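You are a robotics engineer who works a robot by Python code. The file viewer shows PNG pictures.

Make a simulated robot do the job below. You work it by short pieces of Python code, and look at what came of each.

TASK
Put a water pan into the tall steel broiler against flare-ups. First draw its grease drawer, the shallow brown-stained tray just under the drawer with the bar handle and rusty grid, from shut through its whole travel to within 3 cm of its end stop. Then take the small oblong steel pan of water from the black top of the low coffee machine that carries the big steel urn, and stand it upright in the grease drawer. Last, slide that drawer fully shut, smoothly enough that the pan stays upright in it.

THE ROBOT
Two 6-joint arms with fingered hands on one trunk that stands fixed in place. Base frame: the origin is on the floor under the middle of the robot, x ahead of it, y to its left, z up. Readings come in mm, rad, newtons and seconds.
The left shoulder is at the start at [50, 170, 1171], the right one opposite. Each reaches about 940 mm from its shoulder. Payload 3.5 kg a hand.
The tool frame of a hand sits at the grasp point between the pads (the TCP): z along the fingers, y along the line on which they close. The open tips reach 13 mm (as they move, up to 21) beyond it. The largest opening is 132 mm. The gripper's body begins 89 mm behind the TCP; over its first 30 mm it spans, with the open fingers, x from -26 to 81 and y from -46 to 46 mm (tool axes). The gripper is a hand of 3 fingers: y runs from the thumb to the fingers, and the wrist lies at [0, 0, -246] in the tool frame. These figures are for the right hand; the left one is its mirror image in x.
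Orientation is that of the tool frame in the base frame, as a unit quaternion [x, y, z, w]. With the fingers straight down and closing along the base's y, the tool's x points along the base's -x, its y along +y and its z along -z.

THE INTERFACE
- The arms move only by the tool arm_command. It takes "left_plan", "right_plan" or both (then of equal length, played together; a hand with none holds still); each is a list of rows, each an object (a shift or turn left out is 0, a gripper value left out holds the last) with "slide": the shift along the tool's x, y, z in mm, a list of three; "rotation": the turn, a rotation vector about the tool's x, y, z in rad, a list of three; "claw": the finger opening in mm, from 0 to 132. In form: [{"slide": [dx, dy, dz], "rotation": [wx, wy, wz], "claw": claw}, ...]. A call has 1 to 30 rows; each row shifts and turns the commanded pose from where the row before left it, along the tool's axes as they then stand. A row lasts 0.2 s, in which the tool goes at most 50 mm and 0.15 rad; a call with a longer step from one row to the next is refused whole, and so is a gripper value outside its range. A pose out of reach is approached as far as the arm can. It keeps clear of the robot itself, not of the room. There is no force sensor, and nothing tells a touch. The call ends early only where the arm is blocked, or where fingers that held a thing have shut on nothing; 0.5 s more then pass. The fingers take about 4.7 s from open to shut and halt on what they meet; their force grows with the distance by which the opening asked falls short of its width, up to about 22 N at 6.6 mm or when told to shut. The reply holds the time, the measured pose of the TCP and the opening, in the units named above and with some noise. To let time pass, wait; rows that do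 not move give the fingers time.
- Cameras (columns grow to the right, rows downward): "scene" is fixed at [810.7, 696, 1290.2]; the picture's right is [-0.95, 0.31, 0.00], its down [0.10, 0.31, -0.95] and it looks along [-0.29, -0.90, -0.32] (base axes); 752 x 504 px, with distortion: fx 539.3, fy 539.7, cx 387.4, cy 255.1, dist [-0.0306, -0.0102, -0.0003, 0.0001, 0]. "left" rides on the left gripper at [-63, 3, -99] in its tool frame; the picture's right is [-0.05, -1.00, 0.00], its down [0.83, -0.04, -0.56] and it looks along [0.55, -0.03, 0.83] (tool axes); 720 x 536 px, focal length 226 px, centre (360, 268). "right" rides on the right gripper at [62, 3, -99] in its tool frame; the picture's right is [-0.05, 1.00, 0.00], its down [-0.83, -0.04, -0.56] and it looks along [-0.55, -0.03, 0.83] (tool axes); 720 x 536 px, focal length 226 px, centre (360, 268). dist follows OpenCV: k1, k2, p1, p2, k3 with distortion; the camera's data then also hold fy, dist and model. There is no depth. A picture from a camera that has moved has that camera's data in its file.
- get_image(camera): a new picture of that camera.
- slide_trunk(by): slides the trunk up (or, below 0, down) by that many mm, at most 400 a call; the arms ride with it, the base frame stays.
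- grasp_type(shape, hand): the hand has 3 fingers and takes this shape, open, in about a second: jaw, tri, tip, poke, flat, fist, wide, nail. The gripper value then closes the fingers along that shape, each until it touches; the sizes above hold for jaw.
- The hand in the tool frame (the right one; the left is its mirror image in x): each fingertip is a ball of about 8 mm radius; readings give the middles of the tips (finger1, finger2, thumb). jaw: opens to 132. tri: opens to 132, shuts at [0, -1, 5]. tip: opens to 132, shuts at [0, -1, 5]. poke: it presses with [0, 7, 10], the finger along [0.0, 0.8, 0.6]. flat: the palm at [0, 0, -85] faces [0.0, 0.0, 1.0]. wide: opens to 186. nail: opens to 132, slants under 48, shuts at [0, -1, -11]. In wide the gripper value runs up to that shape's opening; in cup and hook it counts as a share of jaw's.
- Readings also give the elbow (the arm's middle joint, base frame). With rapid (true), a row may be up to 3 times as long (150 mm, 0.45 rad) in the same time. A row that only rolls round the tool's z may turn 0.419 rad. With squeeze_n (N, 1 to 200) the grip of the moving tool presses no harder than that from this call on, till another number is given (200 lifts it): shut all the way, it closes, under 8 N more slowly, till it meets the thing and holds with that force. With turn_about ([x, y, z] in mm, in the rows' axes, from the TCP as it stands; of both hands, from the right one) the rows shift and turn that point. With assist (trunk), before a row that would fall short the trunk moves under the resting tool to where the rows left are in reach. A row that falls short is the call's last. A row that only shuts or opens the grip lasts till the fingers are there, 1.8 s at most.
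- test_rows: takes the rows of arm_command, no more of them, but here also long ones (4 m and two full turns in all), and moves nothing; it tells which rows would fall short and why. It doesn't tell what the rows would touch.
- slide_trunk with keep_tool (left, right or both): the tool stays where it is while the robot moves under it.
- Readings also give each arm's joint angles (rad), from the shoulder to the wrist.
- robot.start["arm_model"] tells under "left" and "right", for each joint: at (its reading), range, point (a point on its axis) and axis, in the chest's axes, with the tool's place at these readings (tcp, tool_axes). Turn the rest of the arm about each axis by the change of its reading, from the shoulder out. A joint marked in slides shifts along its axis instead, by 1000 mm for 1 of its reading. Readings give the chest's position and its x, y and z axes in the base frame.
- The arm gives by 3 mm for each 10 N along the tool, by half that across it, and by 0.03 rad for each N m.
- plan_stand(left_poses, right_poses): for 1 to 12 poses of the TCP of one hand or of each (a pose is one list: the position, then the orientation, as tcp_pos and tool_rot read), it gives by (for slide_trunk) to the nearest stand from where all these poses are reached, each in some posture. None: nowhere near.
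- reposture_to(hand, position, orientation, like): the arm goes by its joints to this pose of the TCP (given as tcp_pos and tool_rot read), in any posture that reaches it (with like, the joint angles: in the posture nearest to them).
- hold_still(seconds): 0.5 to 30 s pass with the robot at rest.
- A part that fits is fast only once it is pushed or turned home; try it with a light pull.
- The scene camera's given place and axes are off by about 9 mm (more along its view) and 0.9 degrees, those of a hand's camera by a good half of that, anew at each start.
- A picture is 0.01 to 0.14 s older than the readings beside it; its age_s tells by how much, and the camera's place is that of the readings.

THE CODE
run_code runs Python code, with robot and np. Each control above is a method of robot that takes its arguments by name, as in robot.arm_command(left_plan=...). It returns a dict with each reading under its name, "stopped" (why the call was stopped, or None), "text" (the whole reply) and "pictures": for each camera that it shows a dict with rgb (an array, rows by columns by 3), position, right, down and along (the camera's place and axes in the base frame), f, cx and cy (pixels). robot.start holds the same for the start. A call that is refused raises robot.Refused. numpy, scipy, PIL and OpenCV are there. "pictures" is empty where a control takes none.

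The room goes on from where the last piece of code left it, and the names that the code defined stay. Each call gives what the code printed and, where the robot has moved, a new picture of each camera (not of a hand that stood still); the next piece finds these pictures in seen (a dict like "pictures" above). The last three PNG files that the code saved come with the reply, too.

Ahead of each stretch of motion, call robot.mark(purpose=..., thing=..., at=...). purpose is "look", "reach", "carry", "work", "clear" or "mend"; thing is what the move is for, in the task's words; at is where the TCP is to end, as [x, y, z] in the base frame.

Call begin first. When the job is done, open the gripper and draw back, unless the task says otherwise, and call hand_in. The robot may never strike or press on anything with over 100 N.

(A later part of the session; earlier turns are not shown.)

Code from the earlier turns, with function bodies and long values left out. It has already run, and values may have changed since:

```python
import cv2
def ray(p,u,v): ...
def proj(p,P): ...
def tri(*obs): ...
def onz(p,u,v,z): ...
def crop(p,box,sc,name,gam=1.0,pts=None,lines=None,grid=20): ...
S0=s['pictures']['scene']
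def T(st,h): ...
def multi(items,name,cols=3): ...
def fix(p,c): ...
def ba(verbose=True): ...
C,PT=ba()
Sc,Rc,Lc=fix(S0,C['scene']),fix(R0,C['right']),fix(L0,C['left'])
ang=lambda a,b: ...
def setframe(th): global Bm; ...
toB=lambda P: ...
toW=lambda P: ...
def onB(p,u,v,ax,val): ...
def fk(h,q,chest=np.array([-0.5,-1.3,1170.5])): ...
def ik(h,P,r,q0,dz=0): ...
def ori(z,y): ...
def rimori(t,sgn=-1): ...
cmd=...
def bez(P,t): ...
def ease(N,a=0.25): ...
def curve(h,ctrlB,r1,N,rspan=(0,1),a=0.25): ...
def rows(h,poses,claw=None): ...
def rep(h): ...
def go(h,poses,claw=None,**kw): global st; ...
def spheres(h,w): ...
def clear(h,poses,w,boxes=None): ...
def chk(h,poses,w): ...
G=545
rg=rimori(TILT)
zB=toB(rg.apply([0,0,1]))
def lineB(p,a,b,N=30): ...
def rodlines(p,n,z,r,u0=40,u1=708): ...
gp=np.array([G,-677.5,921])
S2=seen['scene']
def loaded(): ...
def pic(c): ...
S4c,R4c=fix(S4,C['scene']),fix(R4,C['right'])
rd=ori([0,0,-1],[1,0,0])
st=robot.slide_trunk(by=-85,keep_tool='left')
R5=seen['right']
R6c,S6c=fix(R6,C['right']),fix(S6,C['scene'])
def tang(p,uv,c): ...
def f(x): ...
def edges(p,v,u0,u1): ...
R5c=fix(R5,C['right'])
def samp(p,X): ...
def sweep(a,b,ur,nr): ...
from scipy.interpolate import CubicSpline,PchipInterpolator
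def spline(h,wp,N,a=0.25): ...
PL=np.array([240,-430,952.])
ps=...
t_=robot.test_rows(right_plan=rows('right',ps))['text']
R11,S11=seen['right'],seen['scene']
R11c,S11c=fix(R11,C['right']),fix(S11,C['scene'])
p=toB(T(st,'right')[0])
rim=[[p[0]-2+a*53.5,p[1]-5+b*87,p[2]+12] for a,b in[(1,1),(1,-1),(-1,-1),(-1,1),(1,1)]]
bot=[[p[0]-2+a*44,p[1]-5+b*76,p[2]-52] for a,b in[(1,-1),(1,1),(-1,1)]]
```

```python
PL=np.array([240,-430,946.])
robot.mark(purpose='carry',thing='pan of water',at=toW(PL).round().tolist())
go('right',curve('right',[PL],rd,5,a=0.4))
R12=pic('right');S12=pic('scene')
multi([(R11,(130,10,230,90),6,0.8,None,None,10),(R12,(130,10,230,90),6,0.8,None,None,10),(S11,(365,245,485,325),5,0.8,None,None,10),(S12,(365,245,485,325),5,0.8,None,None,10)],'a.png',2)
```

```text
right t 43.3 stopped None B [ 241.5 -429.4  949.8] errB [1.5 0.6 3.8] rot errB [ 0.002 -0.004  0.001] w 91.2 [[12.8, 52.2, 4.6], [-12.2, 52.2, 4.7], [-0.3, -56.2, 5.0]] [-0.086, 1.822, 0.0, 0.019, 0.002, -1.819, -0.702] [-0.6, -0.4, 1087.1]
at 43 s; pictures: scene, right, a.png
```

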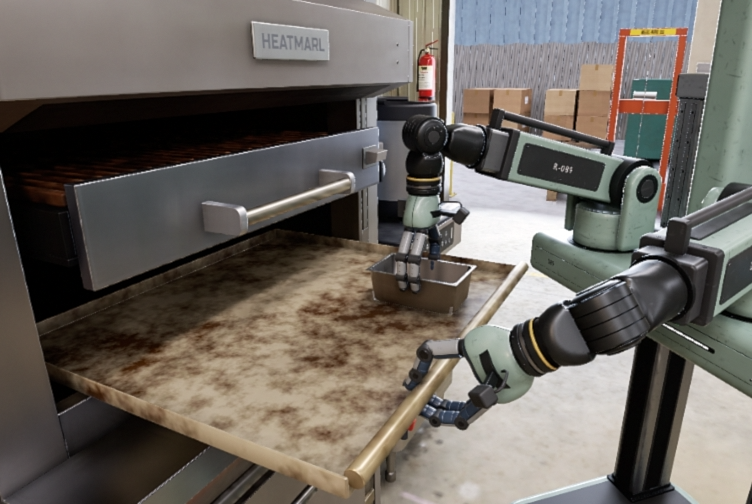

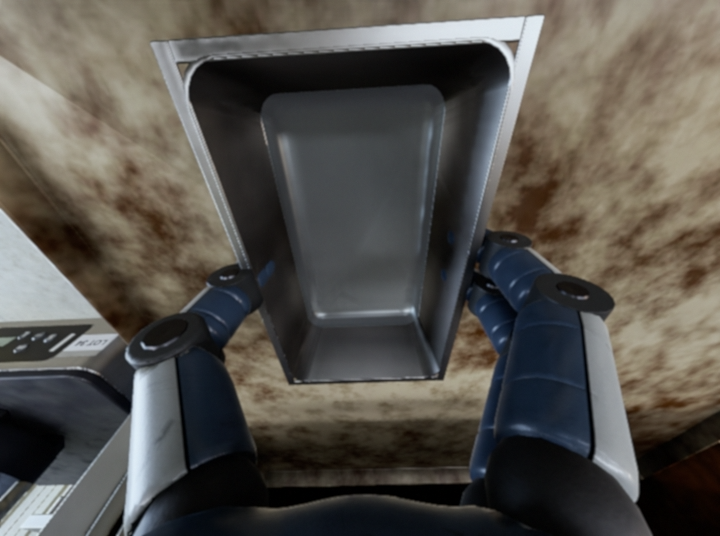

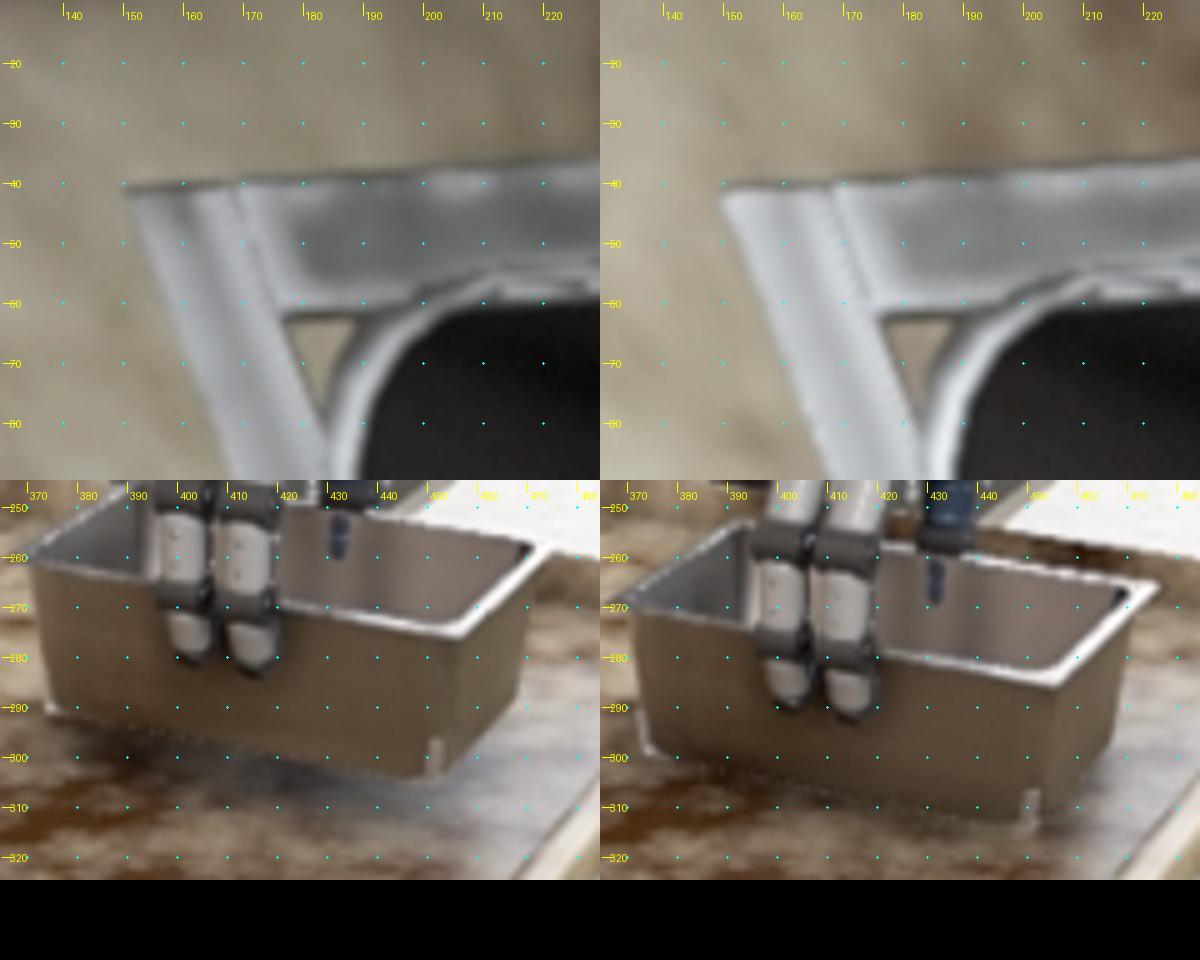

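```python
UP=np.array([240,-430,1022.])
robot.mark(purpose='clear',thing='pan of water',at=toW(UP).round().tolist())
go('right',[cmd['right']],128)
ps=curve('right',[UP],rd,6,a=0.4)
t_=robot.test_rows(right_plan=rows('right',ps))['text'];print(t_)
if st['right_width']>120 and 'every row' in t_: go('right',ps)
rep('left')
```

```text
right t 44.8 stopped None B [ 240.7 -430.2  947.8] errB [ 0.7 -0.2  1.8] rot errB [0.    0.    0.004] w 128.1 [[12.3, 71.5, 6.4], [-11.1, 72.1, 5.2], [-0.6, -72.6, 3.7]] [-0.087, 1.819, 0.0, 0.019, 0.0, -1.819, -0.7] [-0.5, -0.3, 1087.0]
every row is in reach
right fingertips at the last pose, as now bent (base frame): [[517.0, -74.0, 1017.0], [533.0, -91.0, 1018.0], [422.0, -185.0, 1019.0]]
right t 46.4 stopped None B [ 240.8 -428.4 1022.6] errB [0.8 1.6 0.6] rot errB [0.    0.    0.004] w 128.3 [[12.3, 71.5, 6.4], [-11.1, 72.1, 5.2], [-0.6, -72.6, 3.7]] [-0.087, 1.977, 0.0, 0.042, 0.0, -1.977, -0.7] [-0.5, -0.3, 1087.0]
left t 46.4 stopped None B [ 545.9 -297.6  918.9] errB [ 0.9  0.9 -2.1] rot errB [ 0.005  0.003 -0.002] w 15.5 [[-12.0, 13.9, 3.6], [12.1, 13.9, 4.1], [0.6, -17.0, 4.8]] [0.347, 1.518, 0.0, 0.012, 0.908, -1.192, 1.799] [-0.5, -0.3, 1087.0]
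at 46 s; pictures: scene, right
```

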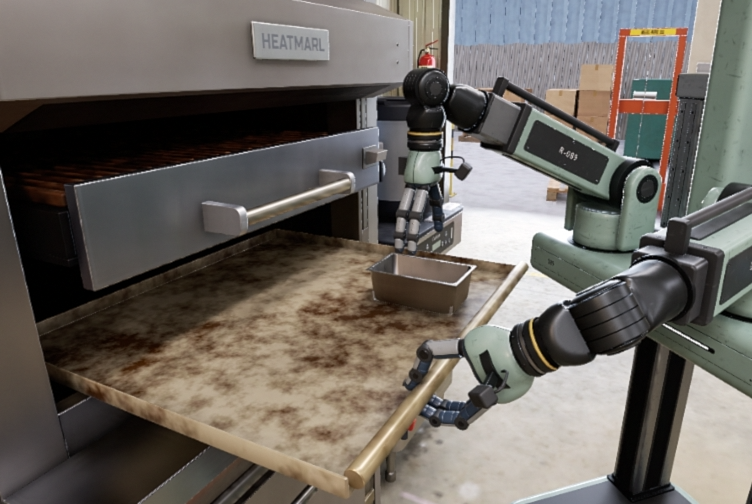

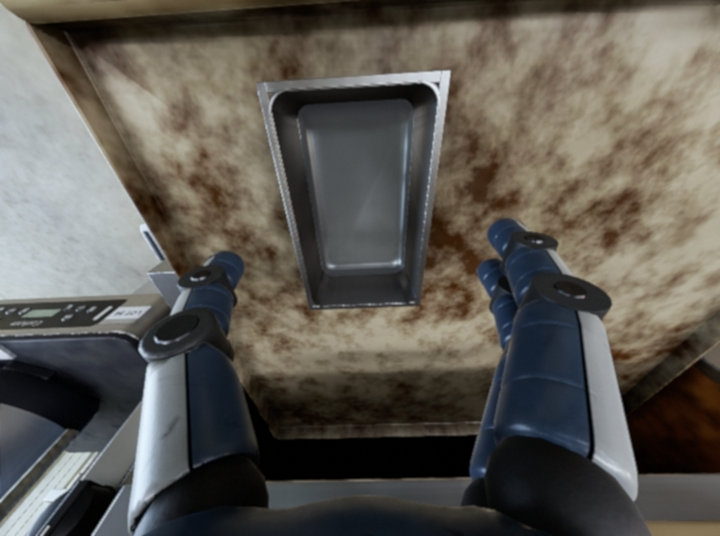

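```python
SH=gp+[0,-4,0]
p0=cmd['left'][0];tt=np.arange(1,31)/30;e=10*tt**3-15*tt**4+6*tt**5
ps=[(p0+(toW(SH)-p0)*k,rg) for k in e]
t_=robot.test_rows(left_plan=rows('left',ps))['text'];print(t_)
if 'every row' in t_:
    robot.mark(purpose='work',thing='grease drawer',at=toW(SH).round().tolist())
    go('left',ps)
S13=pic('scene');R13=pic('right')
multi([(S0,(70,355,130,410),8,0.8,None,None,10),(S2,(70,355,130,410),8,0.8,None,None,10),(S13,(70,355,130,410),8,0.8,None,None,10)],'a.png',3)
crop(R13,(0,0,720,536),2,'b.png',0.6,grid=0)
```

```text
every row is in reach
left fingertips at the last pose, as now bent (base frame): [[873.0, -83.0, 907.0], [856.0, -100.0, 907.0], [878.0, -105.0, 932.0]]
left t 52.4 stopped None B [ 546.5 -677.3  919.1] errB [ 1.5  4.2 -1.9] rot errB [ 0.008  0.003 -0.001] w 15.6 [[-12.2, 14.3, 3.4], [12.2, 14.0, 3.2], [0.2, -15.7, 4.9]] [-0.18, 1.539, 0.0, 0.267, 0.675, -0.827, 2.255] [-0.5, -0.4, 1087.0]
at 52 s; pictures: scene, left, a.png, b.png
```

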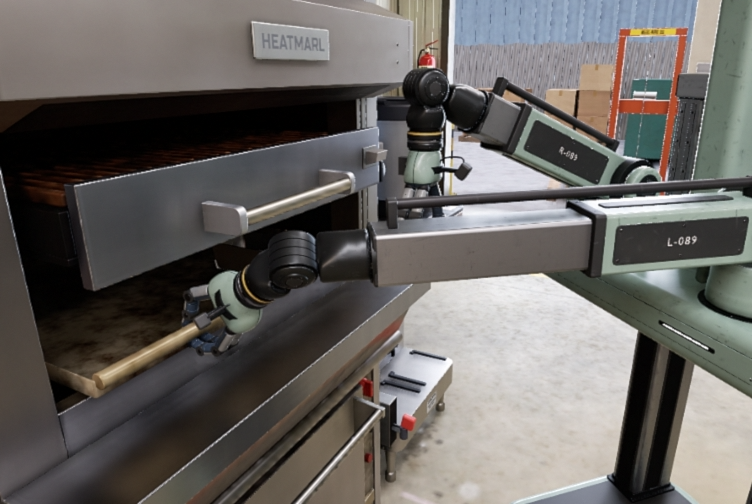

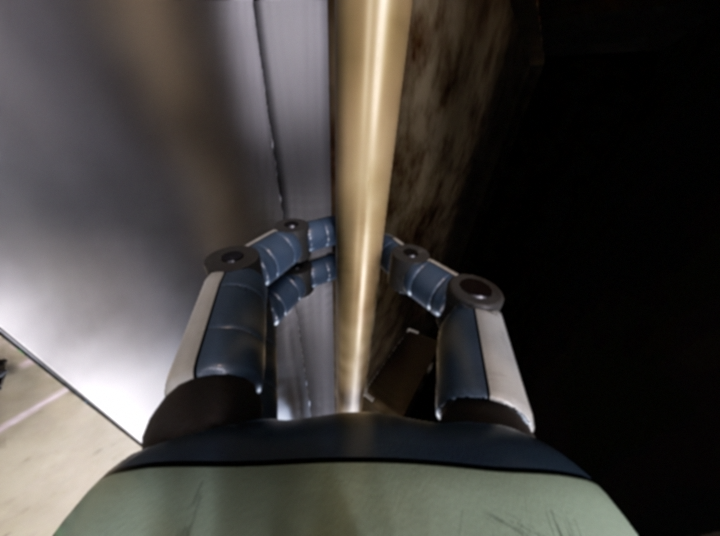

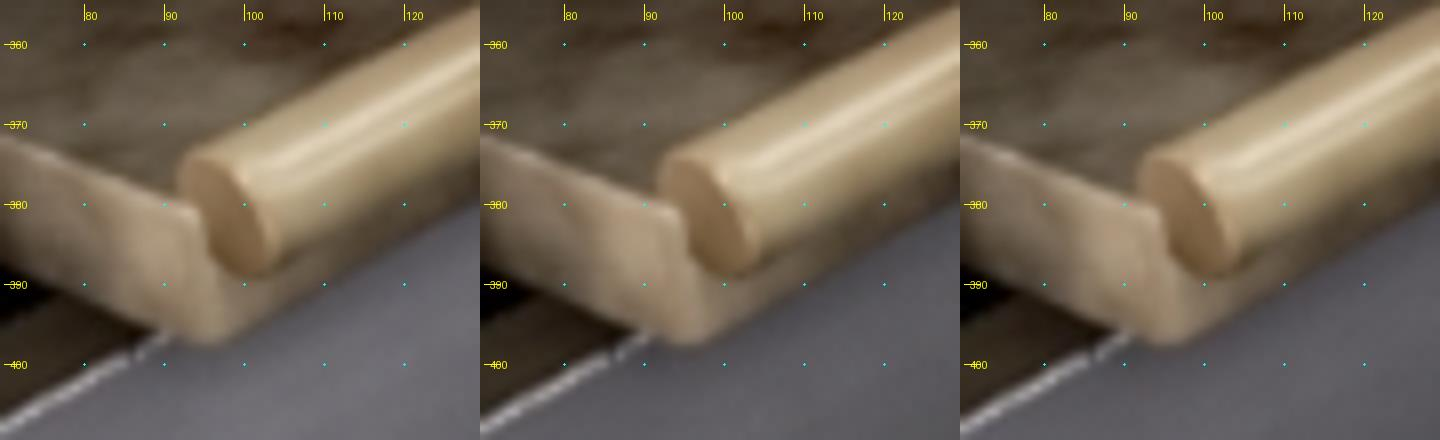

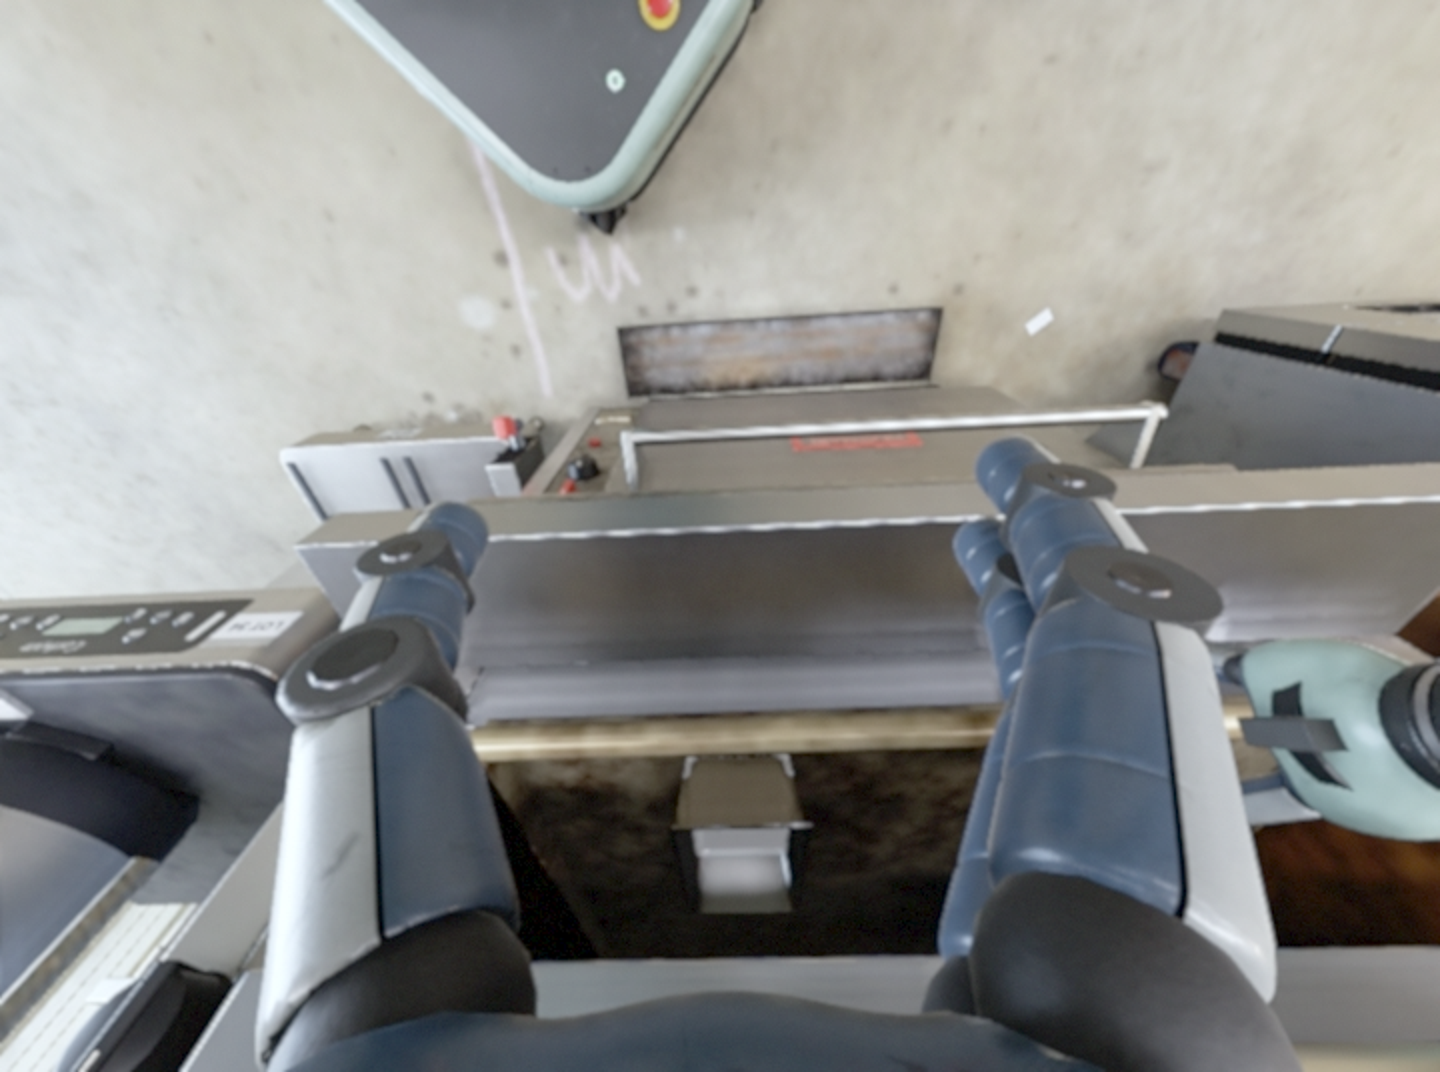

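```python
OUT=np.array([G,-545,958.])
robot.mark(purpose='clear',thing='grease drawer',at=toW(OUT).round().tolist())
go('left',[cmd['left']],60)
ps=curve('left',[SH-35*zB,[G,-610,952],OUT],rg,9,a=0.35)
W=[60,60,60,64,69,74,79,84,88]
c_=clear('left',ps,W);print({k:v[:2] for k,v in c_.items()})
if st['left_width']>50 and c_['handle'][0]>15: go('left',ps,W)
S14=pic('scene');R14=pic('right');R14c=fix(R14,C['right'])
multi([(S0,(70,355,130,410),8,0.8,None,None,10),(S14,(70,355,130,410),8,0.8,None,None,10),(R14,(310,355,430,465),4,0.55,None,None,10)],'a.png',3)
print([onB(R14c,*uv,2,961).round() for uv in[(336,414),(406,412),(350,456),(398,455)]])
```

```text
left t 54.4 stopped None B [ 546.4 -681.4  920.9] errB [ 1.4  0.1 -0.1] rot errB [ 0.002  0.003 -0.001] w 60.7 [[-12.1, 38.3, 5.4], [12.0, 37.4, 5.0], [-0.3, -38.8, 4.3]] [-0.182, 1.541, 0.0, 0.269, 0.679, -0.82, 2.253] [-0.6, -0.6, 1087.1]
{'body': (30, 0), 'postR': (525, 0), 'postL': (154, 0), 'shelf': (51, 0), 'updr': (36, 3), 'handle': (28, 0), 'latch': (438, 0), 'hood': (185, 1), 'hood2': (192, 0), 'knob': (518, 0), 'tray': (-14, 0)}
left t 56.6 stopped None B [ 546.3 -545.5  957.7] errB [ 1.3 -0.5 -0.3] rot errB [ 0.002  0.003 -0.001] w 83.8 [[-11.1, 51.7, 5.4], [11.8, 51.9, 4.2], [0.2, -53.2, 3.9]] [-0.049, 1.6, 0.0, 0.162, 0.731, -0.951, 2.171] [-0.7, -0.5, 1087.1]
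[array([ 191., -734.,  961.]), array([ 295., -732.,  961.]), array([ 199., -903.,  961.]), array([ 291., -903.,  961.])]
at 57 s; pictures: scene, left, a.png
```

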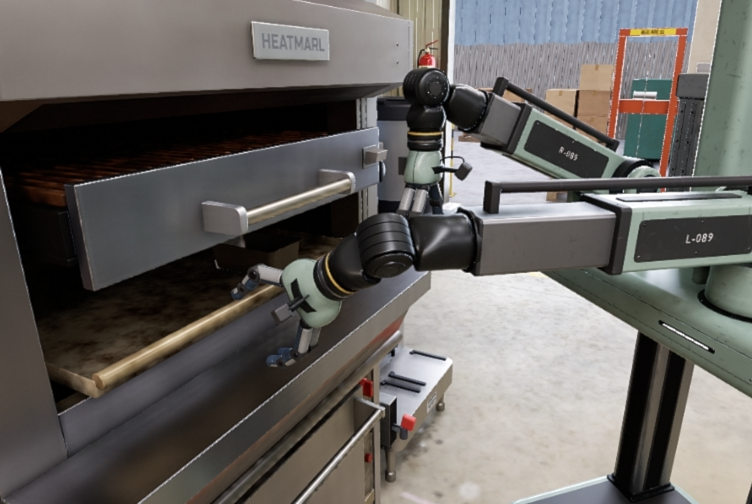

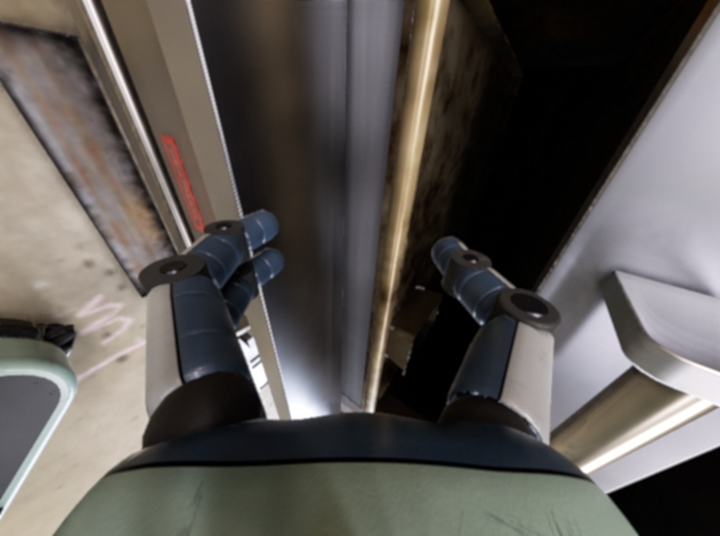

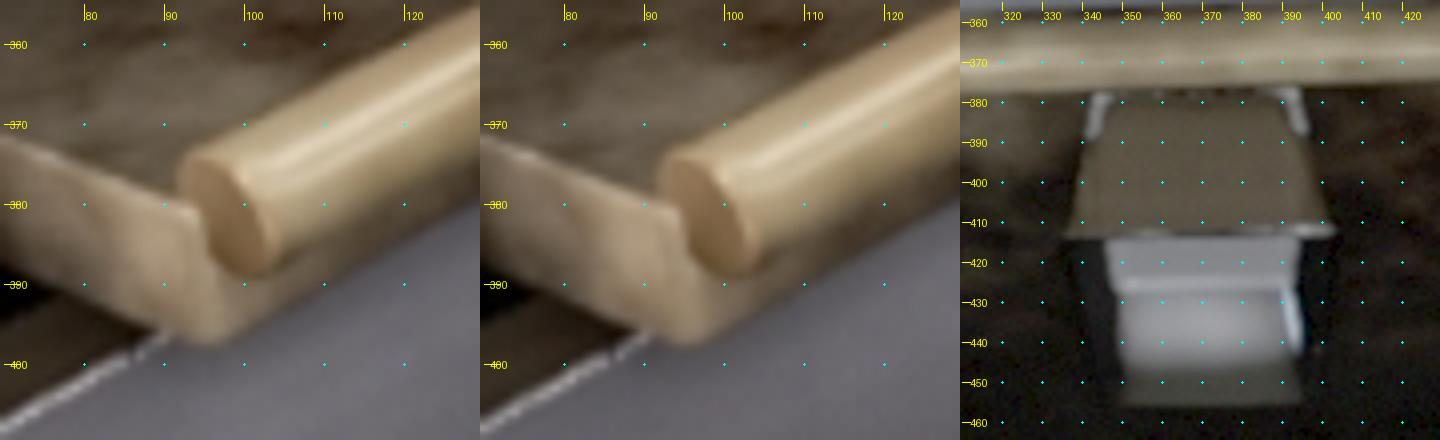

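Request:
hand_in()

```text
Handed in.
```

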